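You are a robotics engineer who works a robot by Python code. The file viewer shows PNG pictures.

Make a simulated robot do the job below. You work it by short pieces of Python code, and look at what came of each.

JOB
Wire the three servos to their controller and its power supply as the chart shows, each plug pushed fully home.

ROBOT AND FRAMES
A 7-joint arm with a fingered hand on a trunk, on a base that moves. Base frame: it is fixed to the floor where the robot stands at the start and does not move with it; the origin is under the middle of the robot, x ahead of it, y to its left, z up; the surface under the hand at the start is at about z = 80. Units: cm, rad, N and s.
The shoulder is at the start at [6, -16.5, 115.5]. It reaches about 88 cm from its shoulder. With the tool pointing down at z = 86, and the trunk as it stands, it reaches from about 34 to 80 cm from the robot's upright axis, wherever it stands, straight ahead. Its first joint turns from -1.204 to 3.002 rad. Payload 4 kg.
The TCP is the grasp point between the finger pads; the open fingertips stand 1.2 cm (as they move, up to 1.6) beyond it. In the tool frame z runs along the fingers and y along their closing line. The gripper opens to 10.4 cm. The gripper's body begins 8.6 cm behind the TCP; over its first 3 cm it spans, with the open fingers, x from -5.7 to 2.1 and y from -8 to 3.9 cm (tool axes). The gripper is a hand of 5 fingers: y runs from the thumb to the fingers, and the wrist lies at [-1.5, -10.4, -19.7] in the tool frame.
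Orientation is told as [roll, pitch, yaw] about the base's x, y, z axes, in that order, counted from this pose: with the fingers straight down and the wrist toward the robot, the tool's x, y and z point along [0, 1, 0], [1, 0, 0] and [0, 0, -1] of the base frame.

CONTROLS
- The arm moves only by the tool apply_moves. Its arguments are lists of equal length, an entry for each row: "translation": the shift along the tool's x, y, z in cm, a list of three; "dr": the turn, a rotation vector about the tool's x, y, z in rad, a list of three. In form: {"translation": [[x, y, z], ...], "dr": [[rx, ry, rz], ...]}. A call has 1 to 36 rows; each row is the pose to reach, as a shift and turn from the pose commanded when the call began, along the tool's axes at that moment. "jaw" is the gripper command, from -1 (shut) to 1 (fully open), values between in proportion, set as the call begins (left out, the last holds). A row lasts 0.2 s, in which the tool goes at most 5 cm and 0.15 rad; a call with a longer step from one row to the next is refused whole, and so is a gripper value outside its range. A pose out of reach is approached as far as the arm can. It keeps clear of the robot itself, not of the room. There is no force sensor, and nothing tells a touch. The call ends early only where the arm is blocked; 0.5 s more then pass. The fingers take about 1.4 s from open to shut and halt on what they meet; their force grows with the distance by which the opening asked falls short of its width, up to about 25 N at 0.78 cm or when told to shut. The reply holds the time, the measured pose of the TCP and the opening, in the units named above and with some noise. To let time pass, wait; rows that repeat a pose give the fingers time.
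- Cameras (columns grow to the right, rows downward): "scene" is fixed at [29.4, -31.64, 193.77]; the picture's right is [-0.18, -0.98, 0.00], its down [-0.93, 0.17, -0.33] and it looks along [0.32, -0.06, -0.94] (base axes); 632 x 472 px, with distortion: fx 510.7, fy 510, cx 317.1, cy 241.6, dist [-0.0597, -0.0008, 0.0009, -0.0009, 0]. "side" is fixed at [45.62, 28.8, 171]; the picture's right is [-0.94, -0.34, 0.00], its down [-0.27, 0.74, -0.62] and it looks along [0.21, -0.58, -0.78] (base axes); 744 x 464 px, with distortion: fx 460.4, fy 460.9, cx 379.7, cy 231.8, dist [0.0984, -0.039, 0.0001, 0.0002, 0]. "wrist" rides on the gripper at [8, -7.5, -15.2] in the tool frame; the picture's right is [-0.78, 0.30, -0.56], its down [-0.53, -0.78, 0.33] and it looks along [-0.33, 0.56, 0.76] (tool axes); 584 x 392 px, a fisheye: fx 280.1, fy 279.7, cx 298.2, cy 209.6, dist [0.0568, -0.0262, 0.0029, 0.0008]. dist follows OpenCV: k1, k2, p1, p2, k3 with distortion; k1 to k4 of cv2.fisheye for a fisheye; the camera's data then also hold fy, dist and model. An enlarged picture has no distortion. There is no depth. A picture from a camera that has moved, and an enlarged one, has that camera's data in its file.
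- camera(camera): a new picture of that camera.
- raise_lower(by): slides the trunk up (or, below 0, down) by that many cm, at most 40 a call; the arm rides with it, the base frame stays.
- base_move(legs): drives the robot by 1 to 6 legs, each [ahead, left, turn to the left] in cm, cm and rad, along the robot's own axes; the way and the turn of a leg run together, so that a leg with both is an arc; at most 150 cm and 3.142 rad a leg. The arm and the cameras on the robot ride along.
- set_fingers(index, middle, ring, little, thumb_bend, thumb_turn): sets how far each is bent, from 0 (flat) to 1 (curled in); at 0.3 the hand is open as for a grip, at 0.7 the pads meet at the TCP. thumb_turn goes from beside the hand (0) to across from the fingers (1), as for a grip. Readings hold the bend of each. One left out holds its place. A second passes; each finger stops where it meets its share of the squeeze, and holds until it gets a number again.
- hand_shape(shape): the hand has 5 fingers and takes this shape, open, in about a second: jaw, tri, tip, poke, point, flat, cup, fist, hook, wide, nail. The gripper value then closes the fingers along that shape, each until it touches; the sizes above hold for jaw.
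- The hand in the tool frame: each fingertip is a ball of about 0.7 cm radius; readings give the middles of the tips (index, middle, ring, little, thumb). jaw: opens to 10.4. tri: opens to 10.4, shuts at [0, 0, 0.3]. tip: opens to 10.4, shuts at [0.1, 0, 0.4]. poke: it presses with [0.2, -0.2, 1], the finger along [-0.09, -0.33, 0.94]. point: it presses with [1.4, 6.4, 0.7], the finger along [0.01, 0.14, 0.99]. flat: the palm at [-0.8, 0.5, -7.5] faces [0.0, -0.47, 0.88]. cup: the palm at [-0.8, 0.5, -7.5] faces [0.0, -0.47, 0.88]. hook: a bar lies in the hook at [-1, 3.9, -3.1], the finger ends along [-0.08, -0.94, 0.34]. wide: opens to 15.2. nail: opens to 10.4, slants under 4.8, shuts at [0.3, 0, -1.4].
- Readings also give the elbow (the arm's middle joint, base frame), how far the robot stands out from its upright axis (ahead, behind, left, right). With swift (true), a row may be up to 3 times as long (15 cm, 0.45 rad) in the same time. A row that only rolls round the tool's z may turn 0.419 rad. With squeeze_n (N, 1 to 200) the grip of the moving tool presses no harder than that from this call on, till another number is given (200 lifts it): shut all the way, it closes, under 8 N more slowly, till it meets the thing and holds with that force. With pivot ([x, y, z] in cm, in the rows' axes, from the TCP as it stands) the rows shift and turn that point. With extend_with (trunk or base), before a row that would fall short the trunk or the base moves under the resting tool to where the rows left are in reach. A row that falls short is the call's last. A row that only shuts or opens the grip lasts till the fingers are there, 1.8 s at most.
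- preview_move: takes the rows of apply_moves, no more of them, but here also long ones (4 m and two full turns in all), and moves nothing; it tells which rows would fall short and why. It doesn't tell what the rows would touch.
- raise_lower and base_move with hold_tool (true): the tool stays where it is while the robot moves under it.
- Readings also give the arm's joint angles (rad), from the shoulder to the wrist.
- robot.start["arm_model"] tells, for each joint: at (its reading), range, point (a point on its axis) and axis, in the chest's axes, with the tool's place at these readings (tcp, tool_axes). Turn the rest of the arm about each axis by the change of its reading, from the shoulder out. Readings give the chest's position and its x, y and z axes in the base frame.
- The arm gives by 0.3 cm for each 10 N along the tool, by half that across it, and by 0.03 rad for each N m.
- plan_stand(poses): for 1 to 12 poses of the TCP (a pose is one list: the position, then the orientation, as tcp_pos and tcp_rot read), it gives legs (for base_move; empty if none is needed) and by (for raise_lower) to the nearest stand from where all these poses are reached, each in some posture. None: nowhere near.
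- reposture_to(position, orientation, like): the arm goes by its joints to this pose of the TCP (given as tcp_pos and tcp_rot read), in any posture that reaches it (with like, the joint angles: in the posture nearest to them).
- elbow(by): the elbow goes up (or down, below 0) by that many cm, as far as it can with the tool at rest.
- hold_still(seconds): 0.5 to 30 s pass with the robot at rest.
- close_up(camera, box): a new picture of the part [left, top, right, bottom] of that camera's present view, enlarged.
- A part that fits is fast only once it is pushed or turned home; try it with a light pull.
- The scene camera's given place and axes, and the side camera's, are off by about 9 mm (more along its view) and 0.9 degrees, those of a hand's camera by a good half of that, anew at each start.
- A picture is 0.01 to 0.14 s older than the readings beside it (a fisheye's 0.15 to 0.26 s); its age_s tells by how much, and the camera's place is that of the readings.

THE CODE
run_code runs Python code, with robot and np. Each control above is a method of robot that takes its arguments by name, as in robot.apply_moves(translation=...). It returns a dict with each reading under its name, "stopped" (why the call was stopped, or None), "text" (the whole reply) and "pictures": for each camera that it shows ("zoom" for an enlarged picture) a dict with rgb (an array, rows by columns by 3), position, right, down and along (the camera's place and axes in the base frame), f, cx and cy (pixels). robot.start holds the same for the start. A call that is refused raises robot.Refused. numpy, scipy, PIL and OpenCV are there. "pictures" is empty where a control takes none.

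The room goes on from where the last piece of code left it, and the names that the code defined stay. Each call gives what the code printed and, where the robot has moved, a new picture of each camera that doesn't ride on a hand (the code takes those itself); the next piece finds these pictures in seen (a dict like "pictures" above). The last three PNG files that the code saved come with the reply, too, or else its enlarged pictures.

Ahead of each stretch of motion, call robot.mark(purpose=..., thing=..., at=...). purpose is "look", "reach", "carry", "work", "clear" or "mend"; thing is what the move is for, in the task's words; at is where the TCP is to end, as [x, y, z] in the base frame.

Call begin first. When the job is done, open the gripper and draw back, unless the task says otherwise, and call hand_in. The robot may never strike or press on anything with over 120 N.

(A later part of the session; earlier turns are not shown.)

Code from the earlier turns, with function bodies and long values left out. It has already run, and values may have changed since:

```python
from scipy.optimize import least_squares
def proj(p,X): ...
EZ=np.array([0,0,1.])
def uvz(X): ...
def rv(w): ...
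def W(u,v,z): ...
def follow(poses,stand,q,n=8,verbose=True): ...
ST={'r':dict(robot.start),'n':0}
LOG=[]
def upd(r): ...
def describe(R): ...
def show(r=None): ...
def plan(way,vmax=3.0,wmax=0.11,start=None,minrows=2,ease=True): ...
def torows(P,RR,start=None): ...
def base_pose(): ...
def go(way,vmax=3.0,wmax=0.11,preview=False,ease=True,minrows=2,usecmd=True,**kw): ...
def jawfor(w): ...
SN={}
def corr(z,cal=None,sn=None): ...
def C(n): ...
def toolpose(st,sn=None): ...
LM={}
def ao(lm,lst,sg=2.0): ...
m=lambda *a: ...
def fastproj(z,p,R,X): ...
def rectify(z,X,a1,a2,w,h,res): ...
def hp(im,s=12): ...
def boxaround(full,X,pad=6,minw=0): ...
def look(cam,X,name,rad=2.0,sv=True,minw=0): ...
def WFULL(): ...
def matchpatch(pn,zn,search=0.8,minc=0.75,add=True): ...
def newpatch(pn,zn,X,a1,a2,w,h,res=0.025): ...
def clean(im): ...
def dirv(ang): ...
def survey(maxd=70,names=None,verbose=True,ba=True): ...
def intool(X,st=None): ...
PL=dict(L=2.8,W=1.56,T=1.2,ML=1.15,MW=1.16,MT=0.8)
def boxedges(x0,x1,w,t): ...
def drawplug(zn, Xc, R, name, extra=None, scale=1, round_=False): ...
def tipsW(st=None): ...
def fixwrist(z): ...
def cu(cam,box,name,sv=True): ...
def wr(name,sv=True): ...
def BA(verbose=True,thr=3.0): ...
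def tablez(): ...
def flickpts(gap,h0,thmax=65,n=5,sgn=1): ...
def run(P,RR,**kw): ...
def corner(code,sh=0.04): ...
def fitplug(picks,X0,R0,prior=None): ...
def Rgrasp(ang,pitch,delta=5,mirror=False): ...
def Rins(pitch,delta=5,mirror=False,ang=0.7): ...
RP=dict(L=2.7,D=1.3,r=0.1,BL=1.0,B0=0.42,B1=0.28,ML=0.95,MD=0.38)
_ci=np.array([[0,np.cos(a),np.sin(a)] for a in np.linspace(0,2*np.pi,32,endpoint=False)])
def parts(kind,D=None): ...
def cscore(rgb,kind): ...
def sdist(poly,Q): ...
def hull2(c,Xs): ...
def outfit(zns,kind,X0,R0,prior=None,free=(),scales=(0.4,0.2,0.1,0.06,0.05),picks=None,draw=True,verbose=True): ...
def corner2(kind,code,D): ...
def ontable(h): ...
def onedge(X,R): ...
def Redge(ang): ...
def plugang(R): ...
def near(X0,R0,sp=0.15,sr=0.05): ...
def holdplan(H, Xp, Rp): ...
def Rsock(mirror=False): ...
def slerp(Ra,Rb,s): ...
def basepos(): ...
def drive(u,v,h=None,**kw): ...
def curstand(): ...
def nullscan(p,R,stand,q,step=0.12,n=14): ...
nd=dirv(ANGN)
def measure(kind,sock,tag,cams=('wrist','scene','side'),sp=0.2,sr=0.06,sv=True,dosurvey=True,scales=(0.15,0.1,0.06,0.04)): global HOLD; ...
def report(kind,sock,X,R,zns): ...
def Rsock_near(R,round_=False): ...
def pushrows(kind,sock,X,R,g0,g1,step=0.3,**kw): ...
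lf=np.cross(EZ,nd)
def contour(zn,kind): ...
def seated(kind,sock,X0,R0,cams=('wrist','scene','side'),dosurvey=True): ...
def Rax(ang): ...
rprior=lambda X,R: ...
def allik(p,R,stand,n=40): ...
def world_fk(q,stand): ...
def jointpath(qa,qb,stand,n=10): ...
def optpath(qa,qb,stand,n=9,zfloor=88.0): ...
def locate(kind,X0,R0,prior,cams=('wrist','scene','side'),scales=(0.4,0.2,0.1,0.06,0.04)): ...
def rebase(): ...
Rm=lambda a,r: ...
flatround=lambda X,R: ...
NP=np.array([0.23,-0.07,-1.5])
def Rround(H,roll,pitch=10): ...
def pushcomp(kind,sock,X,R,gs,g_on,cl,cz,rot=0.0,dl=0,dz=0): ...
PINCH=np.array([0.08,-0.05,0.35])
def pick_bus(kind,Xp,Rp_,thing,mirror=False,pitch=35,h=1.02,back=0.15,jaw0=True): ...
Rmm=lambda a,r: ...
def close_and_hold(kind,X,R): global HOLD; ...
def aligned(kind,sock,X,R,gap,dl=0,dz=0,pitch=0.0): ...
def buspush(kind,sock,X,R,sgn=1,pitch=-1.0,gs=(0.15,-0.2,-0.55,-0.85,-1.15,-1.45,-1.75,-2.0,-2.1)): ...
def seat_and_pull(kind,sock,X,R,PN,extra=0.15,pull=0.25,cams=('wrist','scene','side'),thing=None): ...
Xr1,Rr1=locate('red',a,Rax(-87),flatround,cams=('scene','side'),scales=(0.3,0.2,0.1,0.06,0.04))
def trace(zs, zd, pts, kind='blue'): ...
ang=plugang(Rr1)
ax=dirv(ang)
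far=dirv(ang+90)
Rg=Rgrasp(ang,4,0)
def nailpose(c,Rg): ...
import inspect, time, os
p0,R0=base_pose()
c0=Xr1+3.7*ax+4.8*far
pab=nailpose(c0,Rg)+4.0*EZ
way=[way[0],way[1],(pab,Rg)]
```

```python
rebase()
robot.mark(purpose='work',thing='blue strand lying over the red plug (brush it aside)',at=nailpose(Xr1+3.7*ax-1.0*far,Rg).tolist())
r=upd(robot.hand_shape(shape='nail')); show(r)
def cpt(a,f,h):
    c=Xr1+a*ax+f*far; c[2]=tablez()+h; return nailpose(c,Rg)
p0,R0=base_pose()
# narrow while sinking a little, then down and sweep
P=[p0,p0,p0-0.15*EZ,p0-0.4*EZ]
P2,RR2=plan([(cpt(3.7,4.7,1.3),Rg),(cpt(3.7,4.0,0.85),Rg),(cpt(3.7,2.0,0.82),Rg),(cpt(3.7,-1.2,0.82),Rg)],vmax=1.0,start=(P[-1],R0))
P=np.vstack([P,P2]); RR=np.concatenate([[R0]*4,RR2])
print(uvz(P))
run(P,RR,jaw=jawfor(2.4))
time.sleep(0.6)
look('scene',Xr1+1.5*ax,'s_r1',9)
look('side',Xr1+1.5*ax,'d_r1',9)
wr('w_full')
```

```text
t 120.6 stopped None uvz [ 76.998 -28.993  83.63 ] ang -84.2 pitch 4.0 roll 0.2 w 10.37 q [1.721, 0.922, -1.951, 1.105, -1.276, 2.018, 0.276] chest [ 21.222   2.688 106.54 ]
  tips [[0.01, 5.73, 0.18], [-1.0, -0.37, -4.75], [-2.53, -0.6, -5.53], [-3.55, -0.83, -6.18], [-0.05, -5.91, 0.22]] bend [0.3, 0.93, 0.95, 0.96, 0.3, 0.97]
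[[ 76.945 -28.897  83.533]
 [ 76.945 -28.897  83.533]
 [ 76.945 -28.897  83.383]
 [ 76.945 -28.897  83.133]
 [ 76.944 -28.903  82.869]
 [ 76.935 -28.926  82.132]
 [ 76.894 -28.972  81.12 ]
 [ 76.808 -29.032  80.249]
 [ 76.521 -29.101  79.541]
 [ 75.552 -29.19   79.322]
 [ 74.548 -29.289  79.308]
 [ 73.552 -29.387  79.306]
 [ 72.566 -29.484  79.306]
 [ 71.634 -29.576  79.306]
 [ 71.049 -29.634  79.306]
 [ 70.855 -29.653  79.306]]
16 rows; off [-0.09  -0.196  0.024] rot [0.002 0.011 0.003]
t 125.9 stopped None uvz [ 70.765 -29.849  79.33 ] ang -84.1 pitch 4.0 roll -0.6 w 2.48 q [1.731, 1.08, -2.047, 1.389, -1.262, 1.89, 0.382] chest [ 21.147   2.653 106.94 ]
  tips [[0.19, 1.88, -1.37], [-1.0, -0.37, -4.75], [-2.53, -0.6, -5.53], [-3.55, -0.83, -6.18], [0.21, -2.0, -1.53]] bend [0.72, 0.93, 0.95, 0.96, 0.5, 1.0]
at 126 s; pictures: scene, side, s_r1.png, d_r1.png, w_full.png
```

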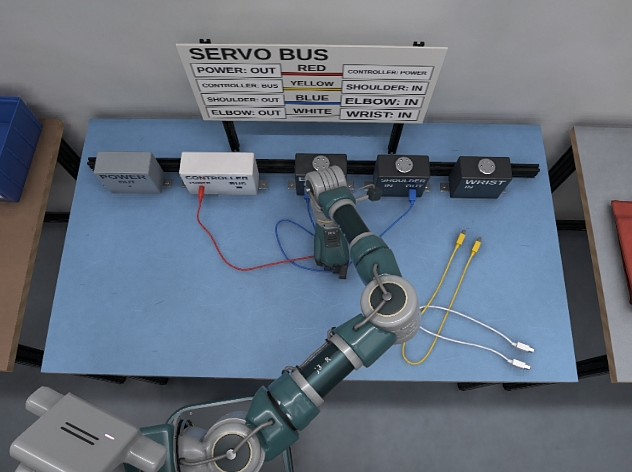

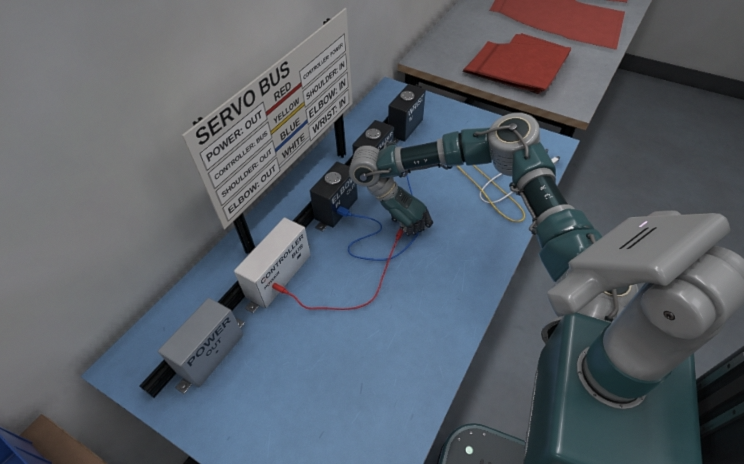

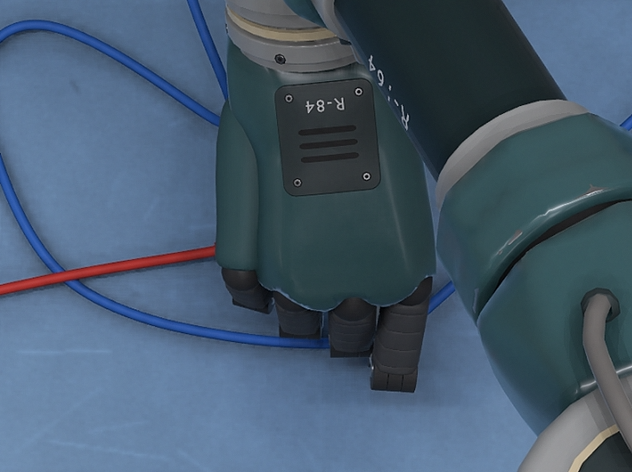

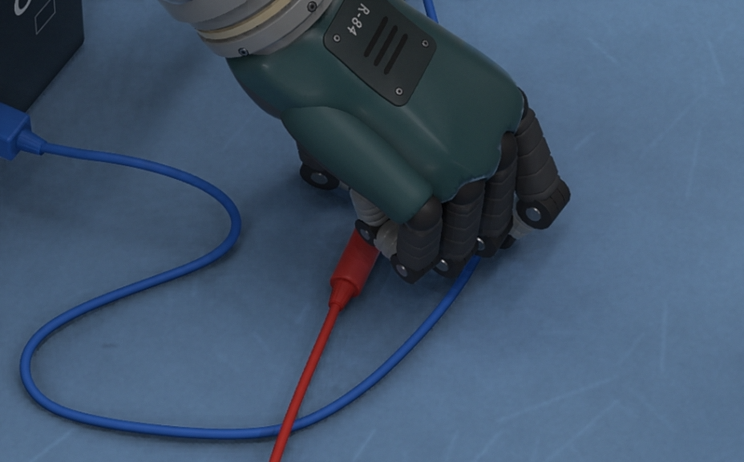

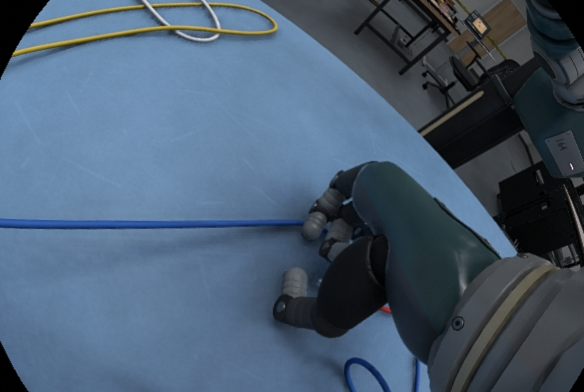

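```python
survey(verbose=True)
zn='si%d_loc'%ST['n']; look('side',Xr1,zn,3.8,False)
X,R=outfit([zn],'red',Xr1-0.4*far,Rr1,prior=flatround,scales=(0.4,0.2,0.1,0.06,0.04))
print(uvz(X),plugang(R))
look('wrist',X,'w_r1',4)
```

```text
[('G56_-38', 0.09, 0.24, 0.84), ('G65_-47', 0.09, 0.15, 0.89), ('G65_-38', 0.05, 0.16, 0.87)]
obs 456 rms 0.24 wrist [ 0.094 -0.109 -1.568 -0.006  0.009  0.002] sd [0.021 0.027 0.04 ] state [ 0.118  0.008 -0.044  0.001 -0.003 -0.002] table z 80.00 outliers []
plug [ 71.641 -25.95   80.634] ang -81.1 pitch -0.0 wide tilt 0.0 {'si60_loc': (95, 0.004)} sd [0.01  0.037 0.04  0.01  0.01  0.005] {}
[ 71.641 -25.95   80.634] -81.07815564283496
at 126 s; pictures: fit.png, w_r1.png
```

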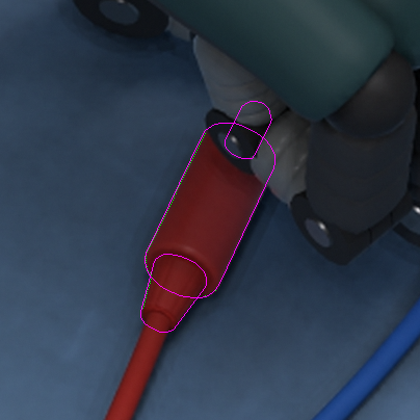

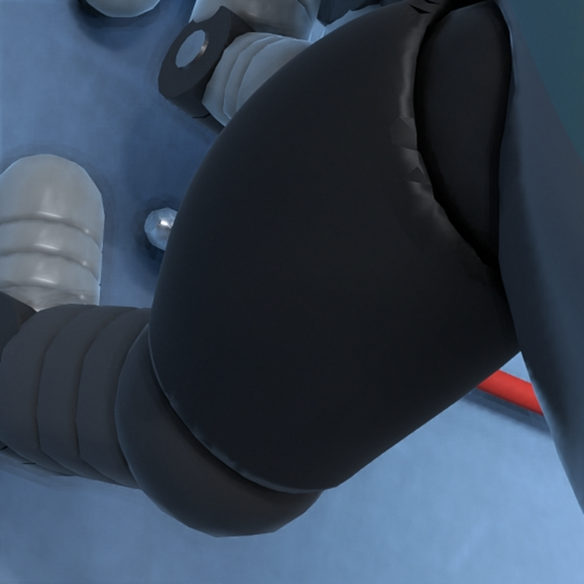

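```python
Xr1,Rr1=X,R; ang=plugang(R); ax=dirv(ang); far=dirv(ang+90)
rebase()
Rg2=Rgrasp(ang,10,0)
def cpt(a,f,h,Rg_):
    c=Xr1+a*ax+f*far; c[2]=tablez()+h; return nailpose(c,Rg_)
Rh=slerp(Rg,Rg2,0.4)
w=[(cpt(2.7,-0.2,0.9,Rh),Rh),(cpt(-0.35,0,0.76,Rg2),Rg2)]
robot.mark(purpose='reach',thing='free plug of the red cable',at=w[-1][0].tolist())
go(w,vmax=1.0,wmax=0.05)
time.sleep(0.6); survey(verbose=False)
X,R=locate('red',Xr1,Rr1,flatround,cams=('wrist','side'),scales=(0.3,0.2,0.1,0.06,0.04)); print('tips in plug',(tipsW()[[0,4]]-X)@R, uvz(tipsW()[[0,4]]))
look('side',Xr1+1.5*ax,'d_r1',7)
```

```text
7 rows; off [-0.136 -0.132  0.153] rot [-0.003 -0.005  0.003]
t 127.7 stopped None uvz [ 71.388 -25.781  79.4  ] ang -81.0 pitch 10.1 roll 0.3 w 2.46 q [1.723, 0.984, -2.044, 1.464, -1.293, 1.881, 0.529] chest [ 21.122   2.678 106.94 ]
  tips [[0.19, 1.88, -1.37], [-1.0, -0.37, -4.75], [-2.53, -0.6, -5.53], [-3.55, -0.83, -6.18], [0.21, -2.0, -1.53]] bend [0.71, 0.93, 0.95, 0.96, 0.5, 1.0]
plug [ 71.639 -25.942  80.634] ang -81.4 pitch 0.0 wide tilt -0.0 {'wr61_loc': (126, 0.006), 'si61_loc': (0, None)} sd [0.021 0.02  0.038 0.01  0.01  0.008] {}
tips in plug [[-0.3   -2.062  0.043]
 [-0.336  1.817  0.224]] [[ 69.555 -25.956  80.678]
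 [ 73.385 -25.336  80.857]]
at 128 s; pictures: scene, side, fit.png, d_r1.png
```

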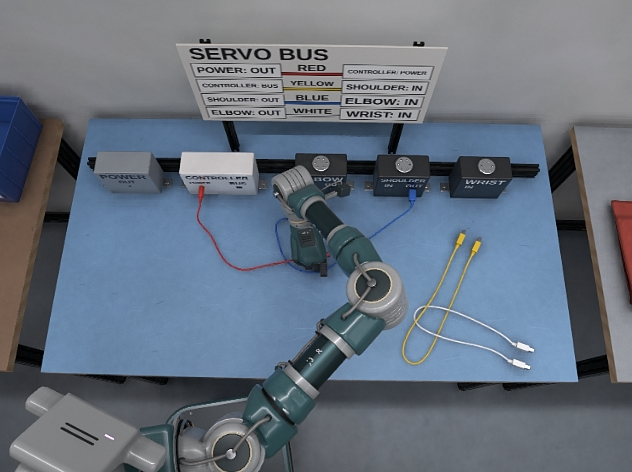

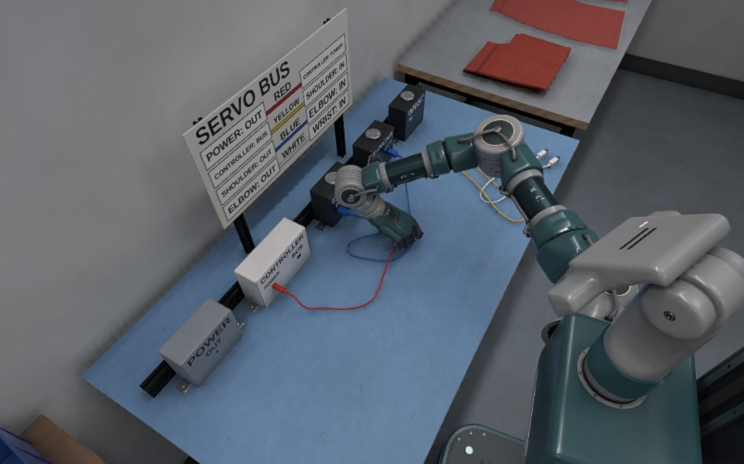

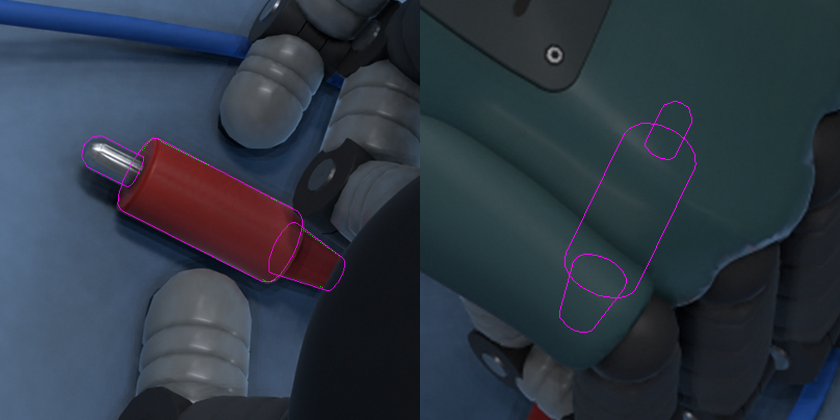

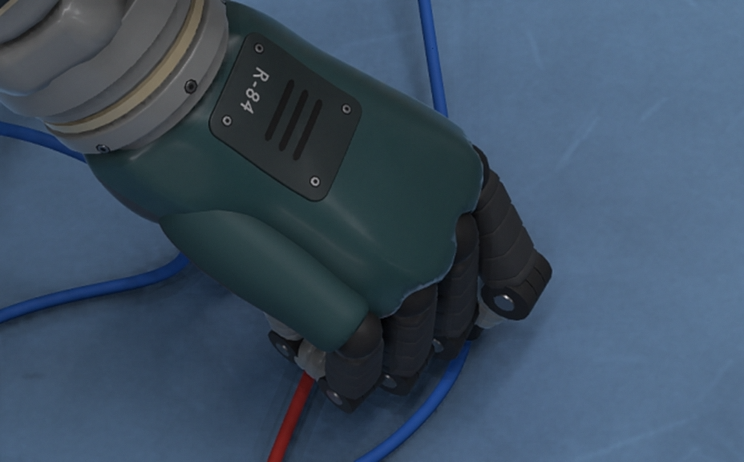

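```python
Xr1,Rr1=X,R
H=(intool(X),toolpose(ST['n'])[1].T@R); print(H)
Ri=Rround(H,68); pi=LM['P_OUT']-1.4*nd-Ri@H[0]; pre=pi-2.9*nd+0.1*EZ
Rr=lambda a,r: rv(dirv(a)*np.radians(r))@Rgrasp(a,10,0)
p0,R0=base_pose()
wayc=[(p0+4*EZ,R0),(W(72,-20,88),Rr(-55,10)),(W(73,-6,89),Rr(-20,30)),(W(76,10,87.5),Rr(0,55)),(pre-1.5*nd+0.4*EZ-1.0*lf,Ri),(pre,Ri)]
q=np.array(ST['r']['joint angles'])
follow([('w%d'%i,p,R) for i,(p,R) in enumerate(wayc)]+[('in',pi+0.3*nd,Ri)],curstand(),q)
go(wayc+[(pi+0.3*nd,Ri)],vmax=3.0,wmax=0.12,preview=True);
```

```text
(array([ 0.49 , -0.18 , -1.262]), array([[ 0.985,  0.006,  0.175],
       [ 0.007, -1.   , -0.005],
       [ 0.175,  0.006, -0.985]]))
w0       [ 1.8   0.98 -2.06  1.46 -1.25  1.94  0.52] err 0.00 worst 0.00 margin 0.06 j6 elbow z 111
w1       [ 1.97  0.99 -2.05  1.76 -1.39  1.89  0.36] err 0.00 worst 0.00 margin 0.12 j6 elbow z 114
w2       [ 1.86  0.94 -1.81  1.99 -1.55  1.62  0.09] err 0.00 worst 0.00 margin 0.38 j6 elbow z 113
w3       [ 1.55  0.78 -1.54  1.84 -1.62  1.25 -0.19] err 0.00 worst 0.00 margin 0.67 j4 elbow z 107
w4       [ 1.38  0.53 -1.47  1.54 -1.67  1.02 -0.27] err 0.00 worst 0.00 margin 0.93 j2 elbow z 101
w5       [ 1.38  0.48 -1.47  1.45 -1.65  1.02 -0.31] err 0.00 worst 0.00 margin 0.88 j2 elbow z 101
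in       [ 1.38  0.43 -1.46  1.3  -1.59  1.03 -0.43] err 0.00 worst 0.00 margin 0.83 j2 elbow z 101
26 rows; every row is in reach
fingertips at the last pose, as now bent (base frame): [[87.5, 3.5, 82.5], [85.4, 1.8, 85.8], [83.7, 1.8, 86.2], [82.4, 1.6, 86.5], [87.7, 4.8, 86.1]]
at 128 s; pictures: scene, side
```

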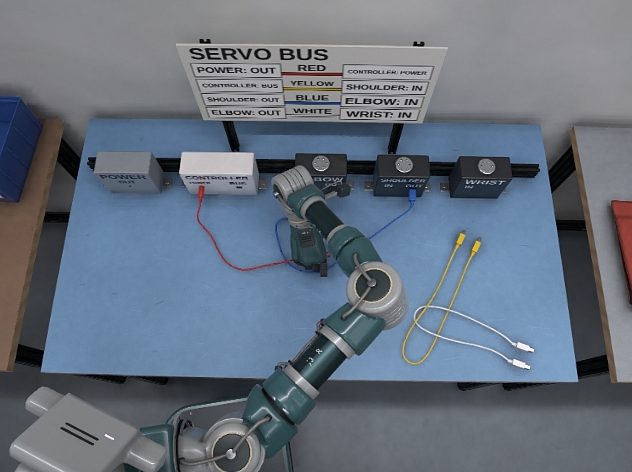

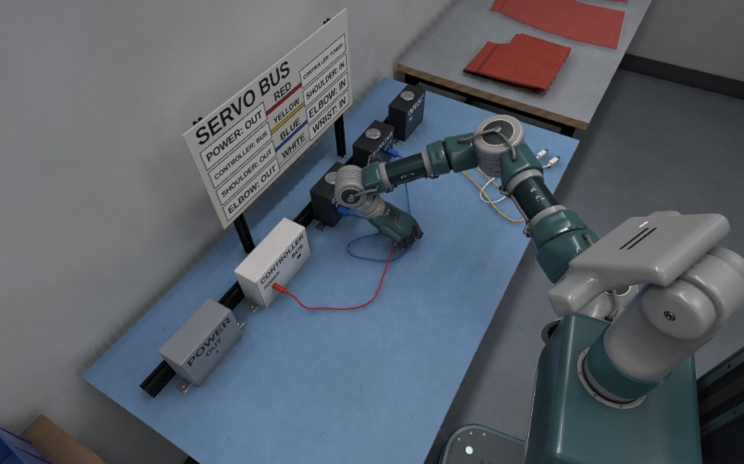

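```python
qf=np.array([1.38,0.43,-1.46,1.3,-1.59,1.03,-0.43]); p_,R_,P_=world_fk(qf,curstand()); print(uvz(np.array(P_)))
p0,R0=base_pose()
robot.mark(purpose='carry',thing='red cable plug to POWER OUT',at=pi.tolist())
run(np.array([p0]),np.array([R0]),jaw=-1,squeeze_n=5)
run(np.array([p0+0.8*k*EZ for k in range(1,6)]),np.array([R0]*5))
time.sleep(0.6); survey(verbose=False)
X0=Xr1+4.0*EZ
X,R=locate('red',X0,Rr1,lambda X,R: np.r_[rprior(X,R),near(X0,Rr1,0.3,0.15)(X,R)],cams=('wrist','side'),scales=(0.3,0.2,0.1,0.06,0.04)); print('tips in plug',(tipsW()[[0,4]]-X)@R)
HOLD=(intool(X),toolpose(ST['n'])[1].T@R); print(HOLD)
```

```text
[[ 28.504  -5.253 106.97 ]
 [ 29.834 -12.125 106.99 ]
 [ 39.583 -14.57  105.262]
 [ 62.831 -18.343 101.29 ]
 [ 69.612 -10.426 100.767]
 [ 80.38    8.48  100.379]
 [ 81.113  11.22   95.672]]
1 rows; off [-0.121  0.106  0.113] rot [-0.001 -0.005  0.003]
t 128.4 stopped None uvz [ 71.402 -25.543  79.36 ] ang -81.0 pitch 10.0 roll 0.3 w 1.45 q [1.723, 0.984, -2.044, 1.464, -1.292, 1.881, 0.531] chest [ 21.102   2.624 106.9  ]
  tips [[0.28, 1.3, -1.36], [-1.0, -0.37, -4.75], [-2.53, -0.6, -5.53], [-3.55, -0.83, -6.18], [0.34, -1.52, -1.49]] bend [0.73, 0.93, 0.95, 0.96, 0.5, 1.0]
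5 rows; off [-0.074  0.023 -0.077] rot [-0.001 -0.008  0.003]
t 130.0 stopped None uvz [ 71.449 -25.626  83.17 ] ang -81.0 pitch 10.0 roll 0.5 w 0.77 q [1.831, 0.998, -2.066, 1.491, -1.25, 1.951, 0.541] chest [ 21.125   2.608 106.38 ]
  tips [[0.3, 0.95, -1.37], [-0.83, -0.38, -5.61], [-2.51, -0.52, -6.34], [-3.69, -0.79, -6.89], [0.22, -1.36, -1.48]] bend [0.75, 0.99, 1.0, 1.0, 0.5, 1.0]
plug [ 71.477 -25.998  84.339] ang -77.5 pitch 0.5 wide tilt 0.0 {'wr63_loc': (133, 0.009), 'si63_loc': (0, None)} sd [0.056 0.041 0.114 0.058 0.01  0.026] {}
tips in plug [[-0.38  -0.947  0.316]
 [-0.332  1.364  0.425]]
(array([ 0.563, -0.017, -1.   ]), array([[ 0.984, -0.063,  0.165],
       [-0.063, -0.998, -0.006],
       [ 0.165, -0.004, -0.986]]))
at 130 s; pictures: scene, side, fit.png
```

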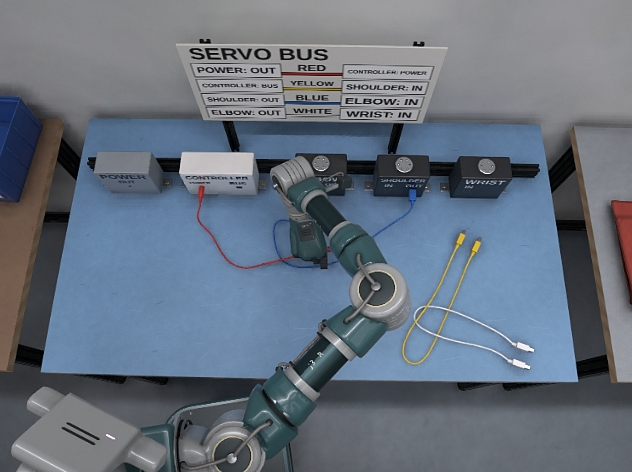

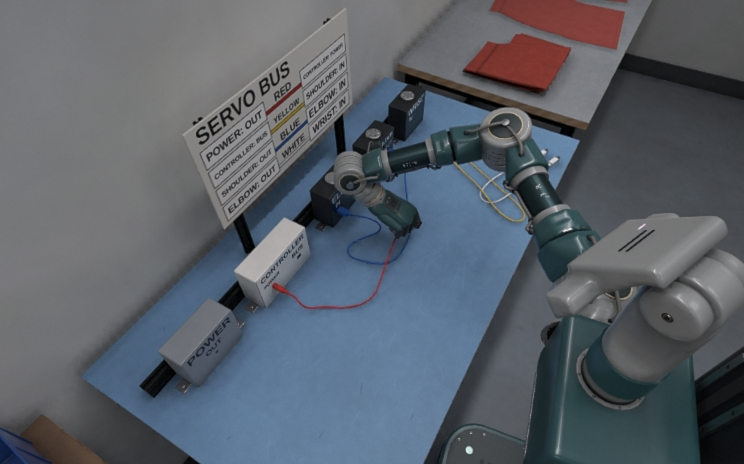

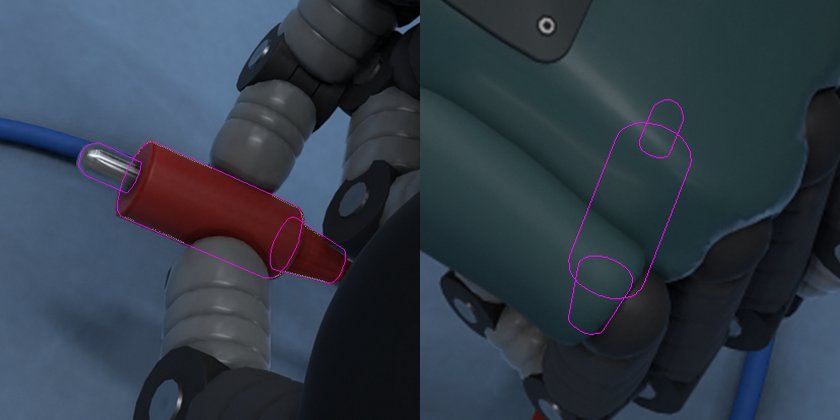

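```python
for i,l in enumerate(LOG):
    f=l['fingertips']
    if f[0][2]<-0.9: print(i,l['t'],l['gripper_width'],f[0],f[4],uvz(l['tcp_pos']).round(1))
```

```text
39 82.3 2.35 [0.2, 1.84, -1.46] [0.26, -1.98, -1.54] [77.2 13.1 82.7]
40 83.7 2.41 [0.16, 1.98, -1.36] [0.26, -1.98, -1.54] [77.3 13.  79.3]
41 84.4 1.39 [0.27, 1.19, -1.32] [0.24, -1.53, -1.46] [77.3 13.  79.3]
42 85.9 0.86 [0.41, 1.04, -1.42] [0.31, -1.36, -1.5] [77.4 12.9 83.3]
43 88.9 0.68 [0.28, 0.79, -1.37] [0.11, -1.32, -1.47] [82.3  4.9 84.2]
44 90.3 0.47 [0.36, 0.75, -1.37] [0.17, -1.26, -1.44] [83.8  4.9 83.9]
45 92.2 0.48 [0.38, 0.88, -1.32] [0.11, -1.17, -1.51] [85.2  4.7 83.9]
46 92.7 0.48 [0.34, 0.92, -1.29] [0.11, -1.17, -1.51] [85.4  4.7 84. ]
47 93.6 0.46 [0.38, 0.81, -1.29] [0.14, -1.32, -1.5] [85.2  4.8 84. ]
48 94.3 0.82 [0.31, 1.09, -1.31] [0.27, -1.51, -1.56] [85.2  4.7 84. ]
49 99.0 2.65 [0.21, 2.07, -1.27] [0.31, -2.07, -1.51] [59.1 11.  85.2]
60 125.9 2.48 [0.19, 1.88, -1.37] [0.21, -2.0, -1.53] [ 70.8 -29.8  79.3]
61 127.7 2.46 [0.19, 1.88, -1.37] [0.21, -2.0, -1.53] [ 71.4 -25.8  79.4]
62 128.4 1.45 [0.28, 1.3, -1.36] [0.34, -1.52, -1.49] [ 71.4 -25.5  79.4]
63 130.0 0.77 [0.3, 0.95, -1.37] [0.22, -1.36, -1.48] [ 71.4 -25.6  83.2]
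at 130 s; pictures: none, as the robot has not moved
```

```python
Ri=Rround(HOLD,68); pi=LM['P_OUT']-1.4*nd-Ri@HOLD[0]; pre=pi-2.6*nd+0.1*EZ
wayc=[(W(72,-20,87.5),Rr(-58,8)),(W(73,-6,89),Rr(-22,30)),(W(76,10,87.5),Rr(-2,55)),(pre-1.8*nd+0.4*EZ-1.0*lf,Ri),(pre,Ri)]
robot.mark(purpose='carry',thing='red cable plug to POWER OUT',at=pi.tolist())
go(wayc,vmax=3.6,wmax=0.13,squeeze_n=7)
time.sleep(0.6)
X,R,zns=measure('red','P_OUT','m',sp=0.3,sr=0.15,scales=(0.3,0.2,0.1,0.06,0.04)); os.remove('fit.png')
```

```text
20 rows; off [-0.276 -0.159  0.035] rot [-0.003 -0.    -0.002]
t 134.5 stopped None uvz [82.038 22.014 84.22 ] ang -9.8 pitch 0.4 roll 67.6 w 0.72 q [1.536, 0.476, -1.67, 1.435, -1.438, 0.935, -0.311] chest [ 21.222   2.892 106.69 ]
  tips [[0.36, 0.88, -1.31], [-0.79, -0.13, -5.82], [-2.54, -0.3, -6.47], [-3.76, -0.63, -7.01], [0.36, -1.29, -1.52]] bend [0.75, 1.0, 1.0, 1.0, 0.5, 1.0]
plug [82.621 20.972 84.727] ang 1.2 pitch -1.6 wide tilt 68.6 {'wr64_m': (120, 0.024), 'sc64_m': (67, 0.009), 'si64_m': (47, 0.004)} sd [0.014 0.01  0.013 0.089 0.016 0.007] {}
in hand [ 0.755 -0.11  -1.049] shift [ 0.192 -0.093 -0.049] turn [ 1.094  1.356 -1.194] state None
nose-socket (in,left,up) [-1.774 -0.171  0.181] front [-2.693 -0.183  0.206]
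at 135 s; pictures: scene, side, m.png
```

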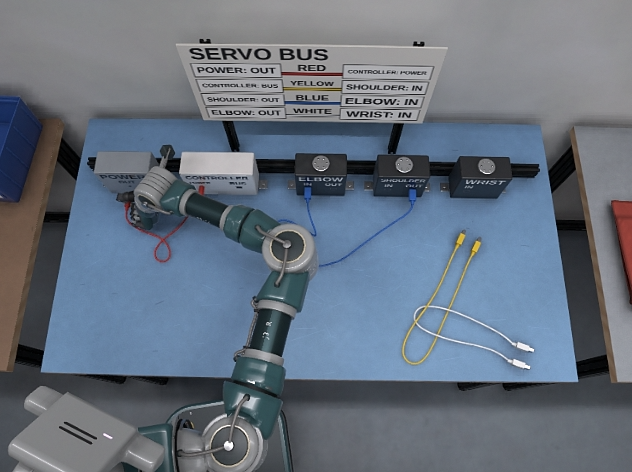

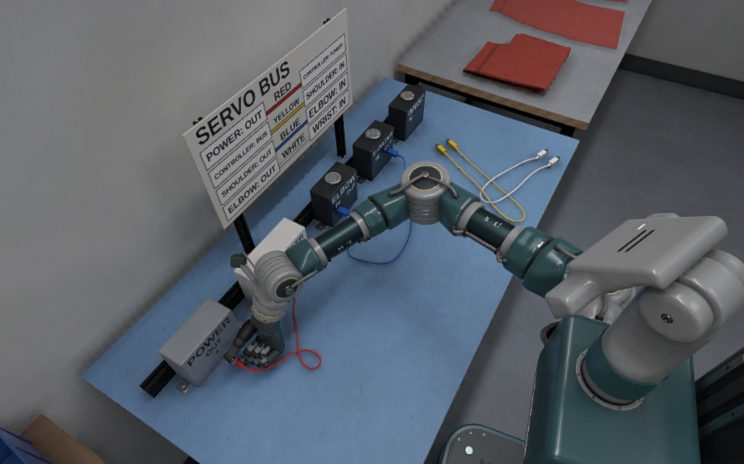

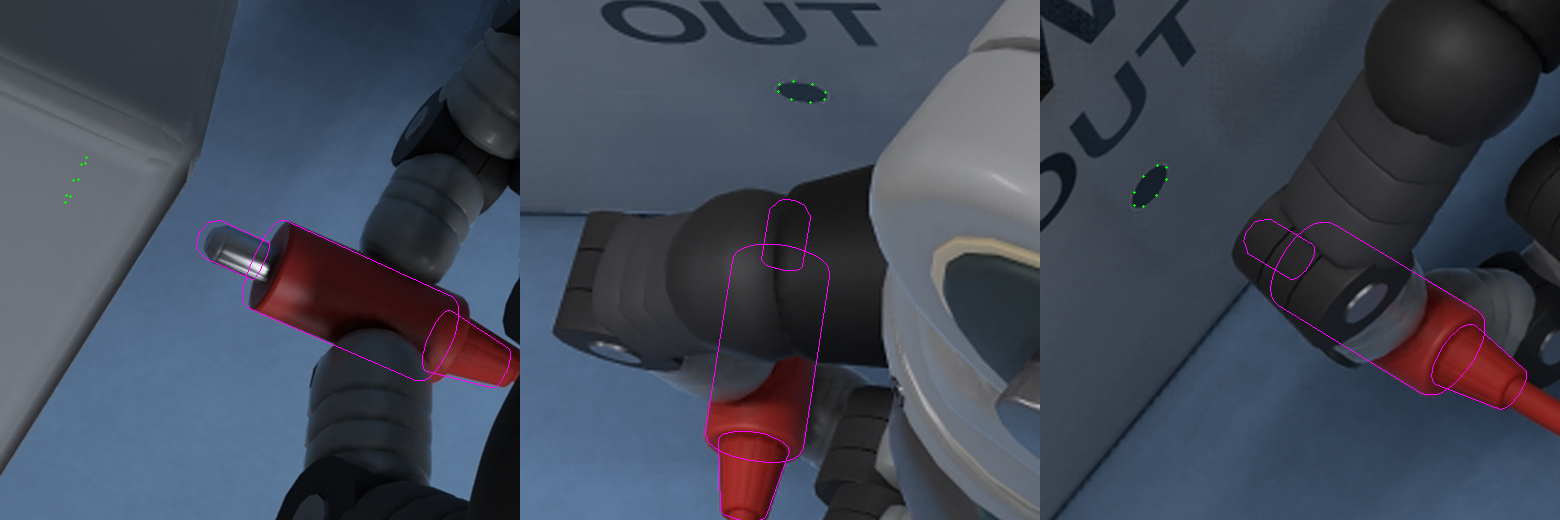

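```python
def jointfit(kind,sock,X0,R0,zns,scales=(0.2,0.1,0.06,0.04),sw=0.15):
    # plug pose plus a free translation of the wrist view (when no landmark fixes the hand's place)
    n=ST['n']; SN.setdefault(n,np.zeros(6)); s0=SN[n].copy()
    cs={zn:C(zn) for zn in zns}; Qs={zn:contour(zn,kind) for zn in zns}; D=dict(RP if kind=='red' else PL); x=np.zeros(9)
    def ps_(x,zn):
        R=rv(x[3:6])@R0; X=X0+x[:3]-(x[6:] if zn.startswith('wr') else 0); return X,R,[X+p@R.T for p in parts(kind,D)]
    def dists(x,sel=None):
        out={}
        for zn,c in cs.items():
            X,R,ps=ps_(x,zn); Q=Qs[zn] if sel is None else Qs[zn][sel[zn]]; k=((X-c['position'])@c['along'])/c['f']
            out[zn]=(np.minimum(sdist(hull2(c,ps[0]),Q),sdist(hull2(c,ps[1]),Q))+0.5)*k
        return out
    for sc in scales:
        d=dists(x); sel={}
        for zn,c in cs.items():
            X,R,ps=ps_(x,zn); k=((X-c['position'])@c['along'])/c['f']
            cab=X+np.vstack([_ci*0.3-[D['L']/2+D['BL']-0.05,0,0],_ci*0.9-[D['L']/2+D['BL']+2,0,0]])@R.T
            sel[zn]=(np.abs(d[zn])<2*sc)&(sdist(hull2(c,ps[2]),Qs[zn])*k>0.06)&(sdist(hull2(c,cab),Qs[zn])>0)
        def res(x):
            d=dists(x,sel)
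            o=[np.sign(v)*np.sqrt(2*np.log1p((v/(sc/2))**2))*(sc/2)/0.02*np.sqrt(12/max(len(v),60)) for v in d.values()]
            o+= [x[:3]/0.5,x[3:6]/0.15,x[6:]/sw]
            if kind=='red': o.append([(x[3:6]@R0[:,0])/0.01])
            return np.concatenate(o)
        s=least_squares(res,x,x_scale=np.r_[[.1]*3,[.05]*3,[.1]*3],max_nfev=25); x=s.x
    SN[n]=s0+np.r_[x[6:],0,0,0]; X=X0+x[:3]; R=rv(x[3:6])@R0; d=dists(x,sel); sd=np.sqrt(np.diag(np.linalg.inv(s.jac.T@s.jac)))
    print('plug',uvz(X),'ang %.1f pitch %.1f tilt %.1f'%(plugang(R),np.degrees(np.arcsin(R[2,0])),np.degrees(np.arctan2(R[2,1],R[2,2]))),{zn:(len(v),round(float(np.median(np.abs(v))),3) if len(v) else None) for zn,v in d.items()},'sd',sd,'hand offset',uvz(SN[n][:3]))
    print('in hand',intool(X)); report(kind,sock,X,R,zns); return X,R
X,R=jointfit('red','P_OUT',X,R,zns)
```

```text
plug [82.601 20.979 84.78 ] ang 1.4 pitch -0.4 tilt 68.6 {'wr64_m': (129, 0.011), 'sc64_m': (67, 0.007), 'si64_m': (47, 0.004)} sd [0.013 0.01  0.016 0.01  0.009 0.007 0.041 0.075 0.076] hand offset [ 0.13  -0.064  0.156]
in hand [ 0.594 -0.033 -0.969]
nose-socket (in,left,up) [-1.793 -0.154  0.282] front [-2.713 -0.169  0.288]
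at 135 s; pictures: m.png
```

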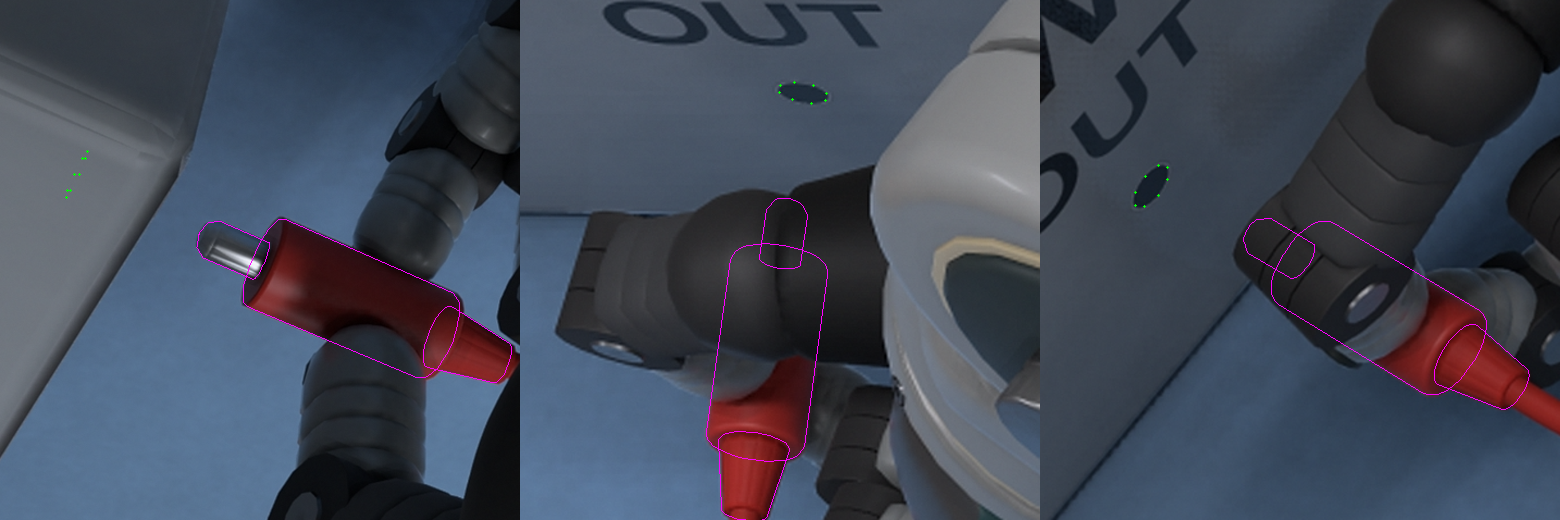

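```python
HOLD=(intool(X),toolpose(ST['n'])[1].T@R)
pa,Ra=aligned('red','P_OUT',X,R,0.3)
robot.mark(purpose='work',thing='red cable plug into POWER OUT',at=aligned('red','P_OUT',X,R,-0.92)[0].tolist())
sprev=SN[ST['n']].copy()
go([(pa,Ra)],vmax=0.8,squeeze_n=12)
time.sleep(0.6)
def measure2(kind,sock,tag='m',cams=('wrist','scene','side'),s0=None,scales=(0.25,0.15,0.1,0.06,0.04),sw=0.15):
    got=survey(maxd=48,verbose=False); n=ST['n']
    if n not in SN and s0 is not None: SN[n]=s0.copy()
    p,Rt=toolpose(n); X0=p+Rt@HOLD[0]; R0=Rt@HOLD[1]; zns=[]
    for cam in cams:
        zn='%s%d_%s'%(cam[:2],n,tag)
        if look(cam,X0+R0[:,0]*1.2,zn,4.2,False) is not None: zns.append(zn)
    print('patches',len(got))
    X,R=jointfit(kind,sock,X0,R0,zns,scales=scales,sw=sw if len(got)<2 else 0.04); print('shift',intool(X)-HOLD[0]); return X,R,zns
X,R,zns=measure2('red','P_OUT',s0=sprev)
```

```text
4 rows; off [-0.335 -0.101 -0.026] rot [-0.001 -0.001  0.001]
t 135.8 stopped None uvz [83.494 22.281 83.86 ] ang -10.6 pitch 0.7 roll 67.7 w 0.56 q [1.525, 0.452, -1.665, 1.374, -1.435, 0.932, -0.333] chest [ 21.222   2.892 106.69 ]
  tips [[0.36, 0.88, -1.31], [-0.79, -0.13, -5.82], [-2.54, -0.3, -6.47], [-3.76, -0.63, -7.01], [0.21, -1.33, -1.53]] bend [0.75, 1.0, 1.0, 1.0, 0.5, 1.0]
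patches 0
plug [84.029 21.294 84.445] ang 2.1 pitch 2.7 tilt 68.7 {'wr65_m': (67, 0.012), 'sc65_m': (68, 0.006), 'si65_m': (47, 0.005)} sd [0.013 0.01  0.019 0.01  0.01  0.007 0.041 0.092 0.091] hand offset [ 0.228 -0.172  0.266]
in hand [ 0.455 -0.008 -0.808]
nose-socket (in,left,up) [-0.366  0.176  0.07 ] front [-1.284  0.15   0.027]
shift [-0.139  0.025  0.161]
at 136 s; pictures: scene, side, m.png
```

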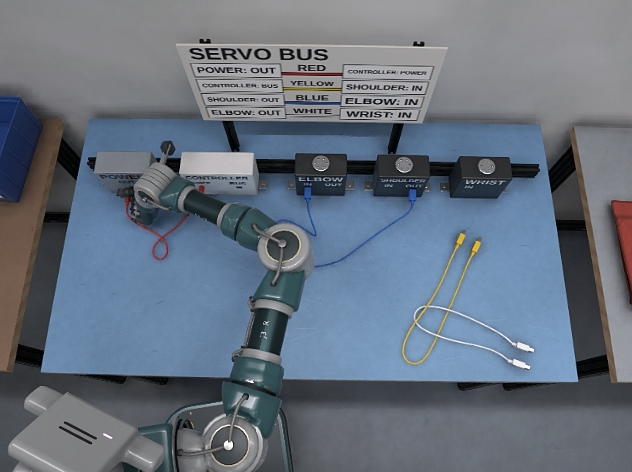

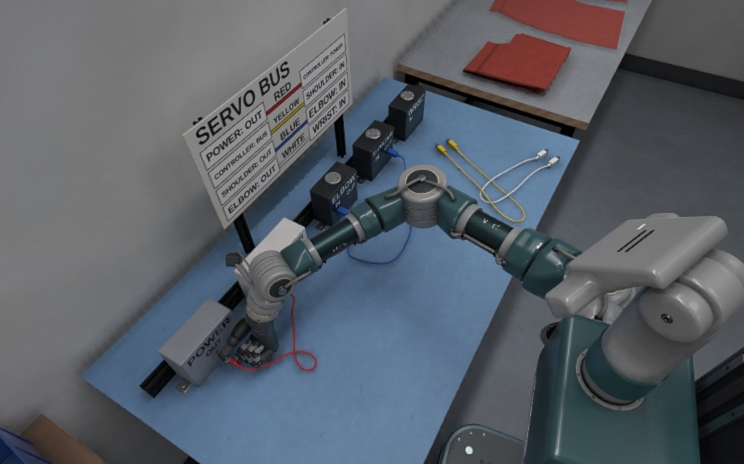

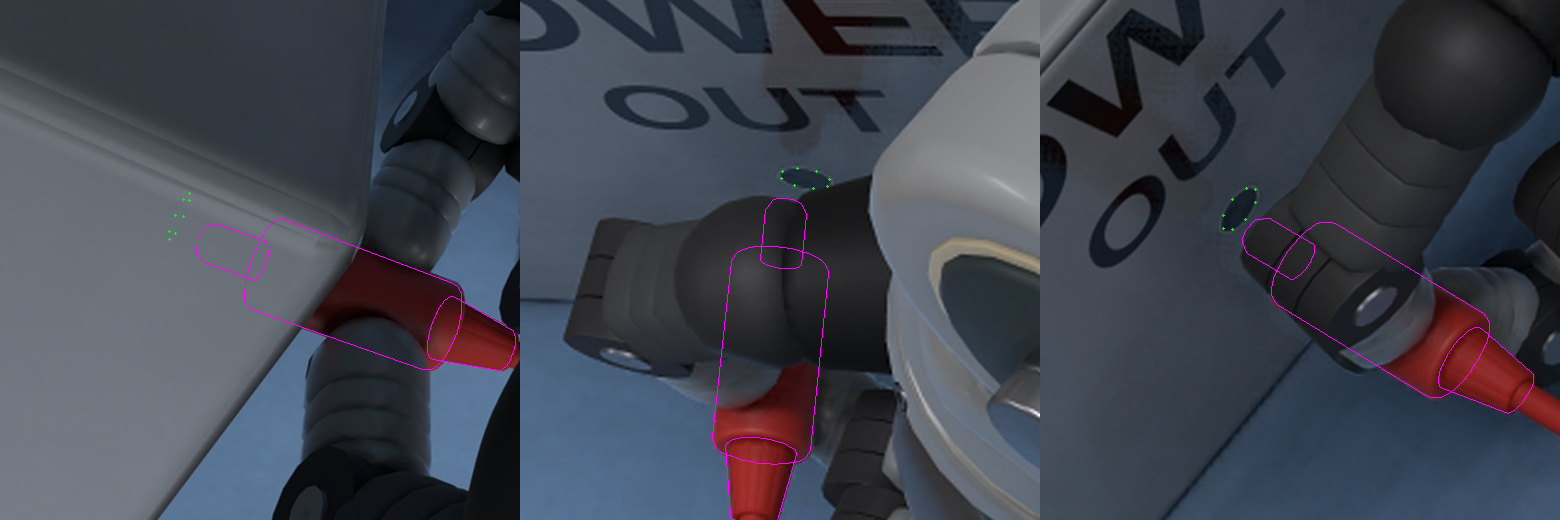

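```python
HOLD=(intool(X),toolpose(ST['n'])[1].T@R); sprev=SN[ST['n']].copy()
P,RR=pushcomp('red','P_OUT',X,R,[0.25,0,-0.3,-0.6,-0.9,-1.2,-1.4],-0.55,0.15,0.2,2.0,dl=-0.06)
PN=aligned('red','P_OUT',X,R,-0.92,dl=-0.06)
run(P,RR,squeeze_n=16)
time.sleep(0.5)
X,R,zns=measure2('red','P_OUT',s0=sprev,scales=(0.4,0.25,0.15,0.1,0.06,0.04))
```

```text
7 rows; off [-0.469  0.161 -0.272] rot [-0.003 -0.005  0.005]
t 137.5 stopped None uvz [85.118 22.521 83.84 ] ang -12.0 pitch -3.3 roll 66.6 w 0.58 q [1.513, 0.408, -1.632, 1.248, -1.351, 1.002, -0.393] chest [ 21.173   2.882 106.57 ]
  tips [[0.48, 0.85, -1.43], [-0.79, -0.13, -5.82], [-2.54, -0.3, -6.47], [-3.76, -0.63, -7.01], [0.14, -1.22, -1.55]] bend [0.75, 1.0, 1.0, 1.0, 0.5, 1.0]
patches 0
plug [84.759 21.25  84.569] ang -0.4 pitch -1.8 tilt 68.7 {'wr66_m': (0, None), 'sc66_m': (112, 0.009), 'si66_m': (72, 0.005)} sd [0.013 0.006 0.02  0.01  0.014 0.005 0.15  0.15  0.15 ] hand offset [ 0.228 -0.172  0.266]
in hand [-0.371  0.065 -1.274]
nose-socket (in,left,up) [0.366 0.023 0.012] front [-0.553  0.037  0.041]
shift [-0.827  0.073 -0.466]
at 138 s; pictures: scene, side, m.png
```

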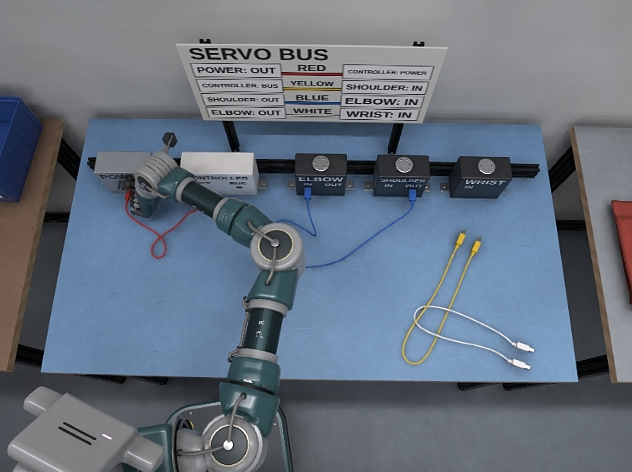

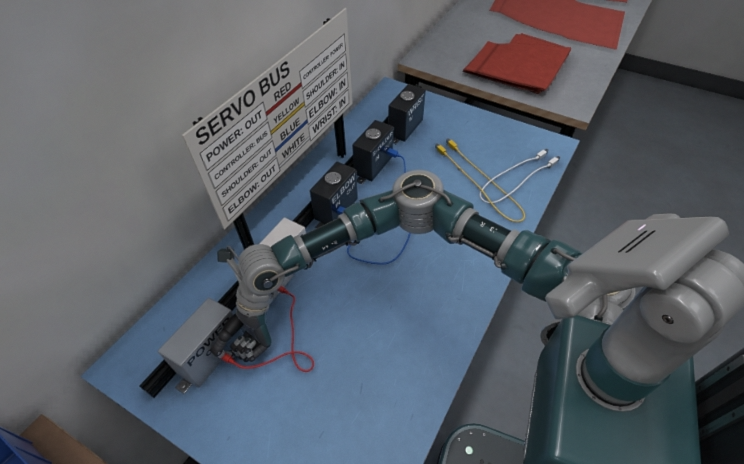

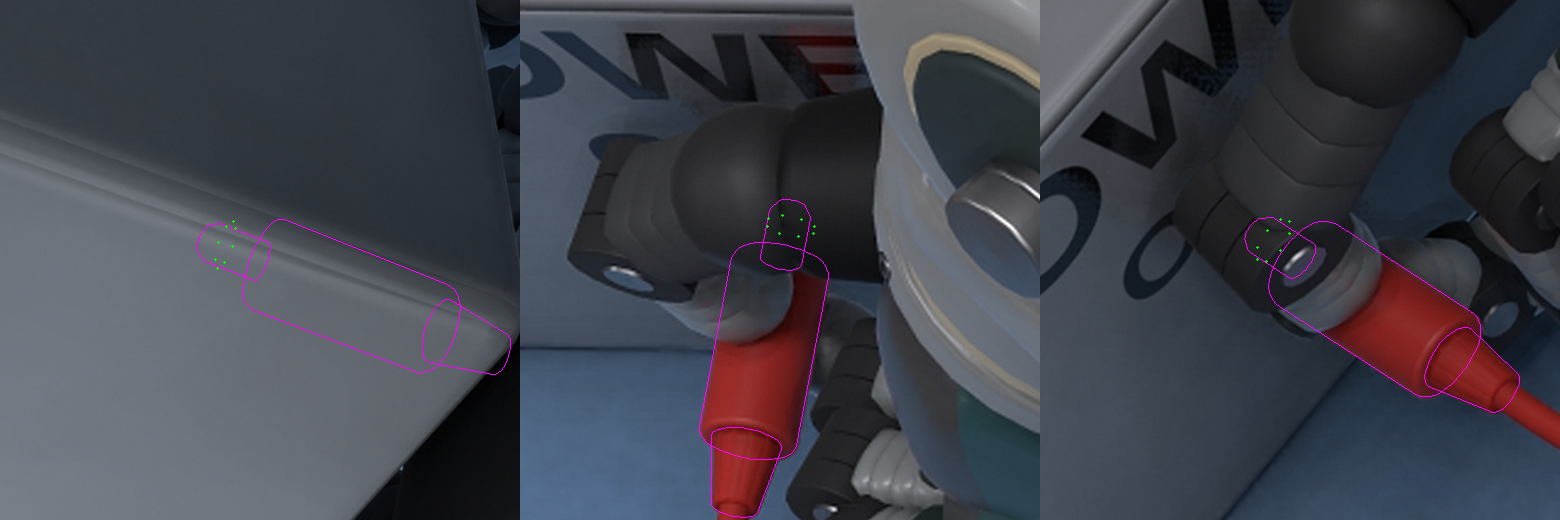

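```python
look('scene',X+0.8*nd+1.0*EZ,'s_c',4.5); look('side',X+0.8*nd+1.0*EZ,'d_c',4.5)
p,Rt=toolpose(ST['n']); print(uvz(tipsW()), uvz(LM['P_OUT'])); print(np.array([uvz(Rt[:,i]) for i in range(3)])); print('tips in plug',(tipsW()[[0,4]]-X)@np.array([nd,lf,EZ]).T)
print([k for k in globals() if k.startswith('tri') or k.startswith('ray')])
```

```text
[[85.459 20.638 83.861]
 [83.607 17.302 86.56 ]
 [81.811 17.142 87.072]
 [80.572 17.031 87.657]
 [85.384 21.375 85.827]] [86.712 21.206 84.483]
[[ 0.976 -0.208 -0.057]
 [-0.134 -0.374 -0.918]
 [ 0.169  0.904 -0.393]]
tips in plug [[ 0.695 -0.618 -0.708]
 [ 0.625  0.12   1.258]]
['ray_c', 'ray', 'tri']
at 138 s; pictures: s_c.png, d_c.png
```

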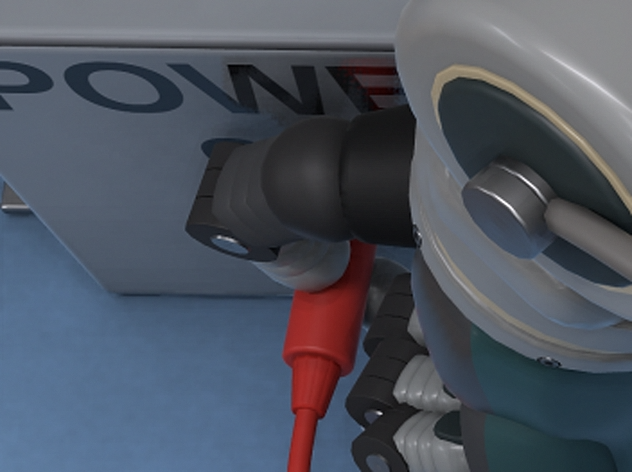

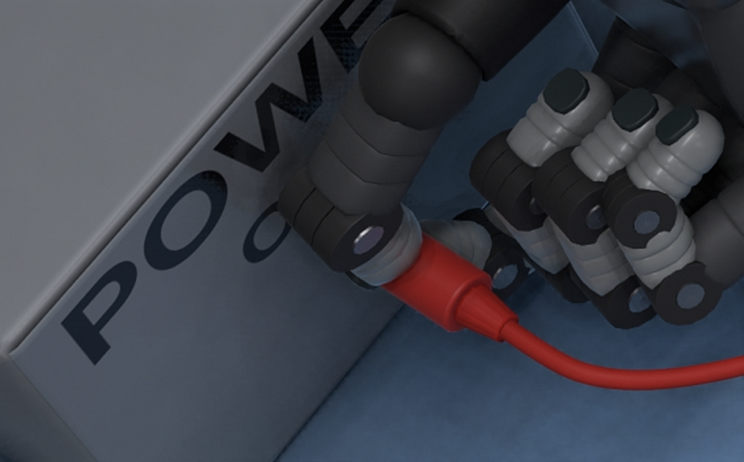

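```python
def tri2(a,pa,b,pb):
    A=np.zeros((3,3)); bb=np.zeros(3)
    for zn,q in((a,pa),(b,pb)):
        c=C(zn); d=c['along']+c['right']*(q[0]-c['cx'])/c['f']+c['down']*(q[1]-c['cy'])/c['f']; d/=np.linalg.norm(d); M=np.eye(3)-np.outer(d,d); A+=M; bb+=M@c['position']
    return np.linalg.solve(A,bb)
for nm,a,b in(('disc',(228,243),(367,237)),('ball',(312,178),(420,70))):
    Xq=tri2('s_c',a,'d_c',b); print(nm,np.array([nd,lf,EZ])@(Xq-LM['P_OUT']), proj(C('s_c'),Xq),proj(C('d_c'),Xq), intool(Xq))
c=C('d_c'); print('px/cm',c['f']/((Xq-c['position'])@c['along']))
```

```text
disc [-2.392  0.699  3.37 ] [[227.947 242.608]] [[367.322 237.2  ]] [-1.127 -3.127 -2.067]
ball [-2.38  -1.827  6.091] [[312.125 178.889]] [[419.281  69.55 ]] [-0.726 -4.683 -5.414]
px/cm 52.404767290998635
at 138 s; pictures: none, as the robot has not moved
```

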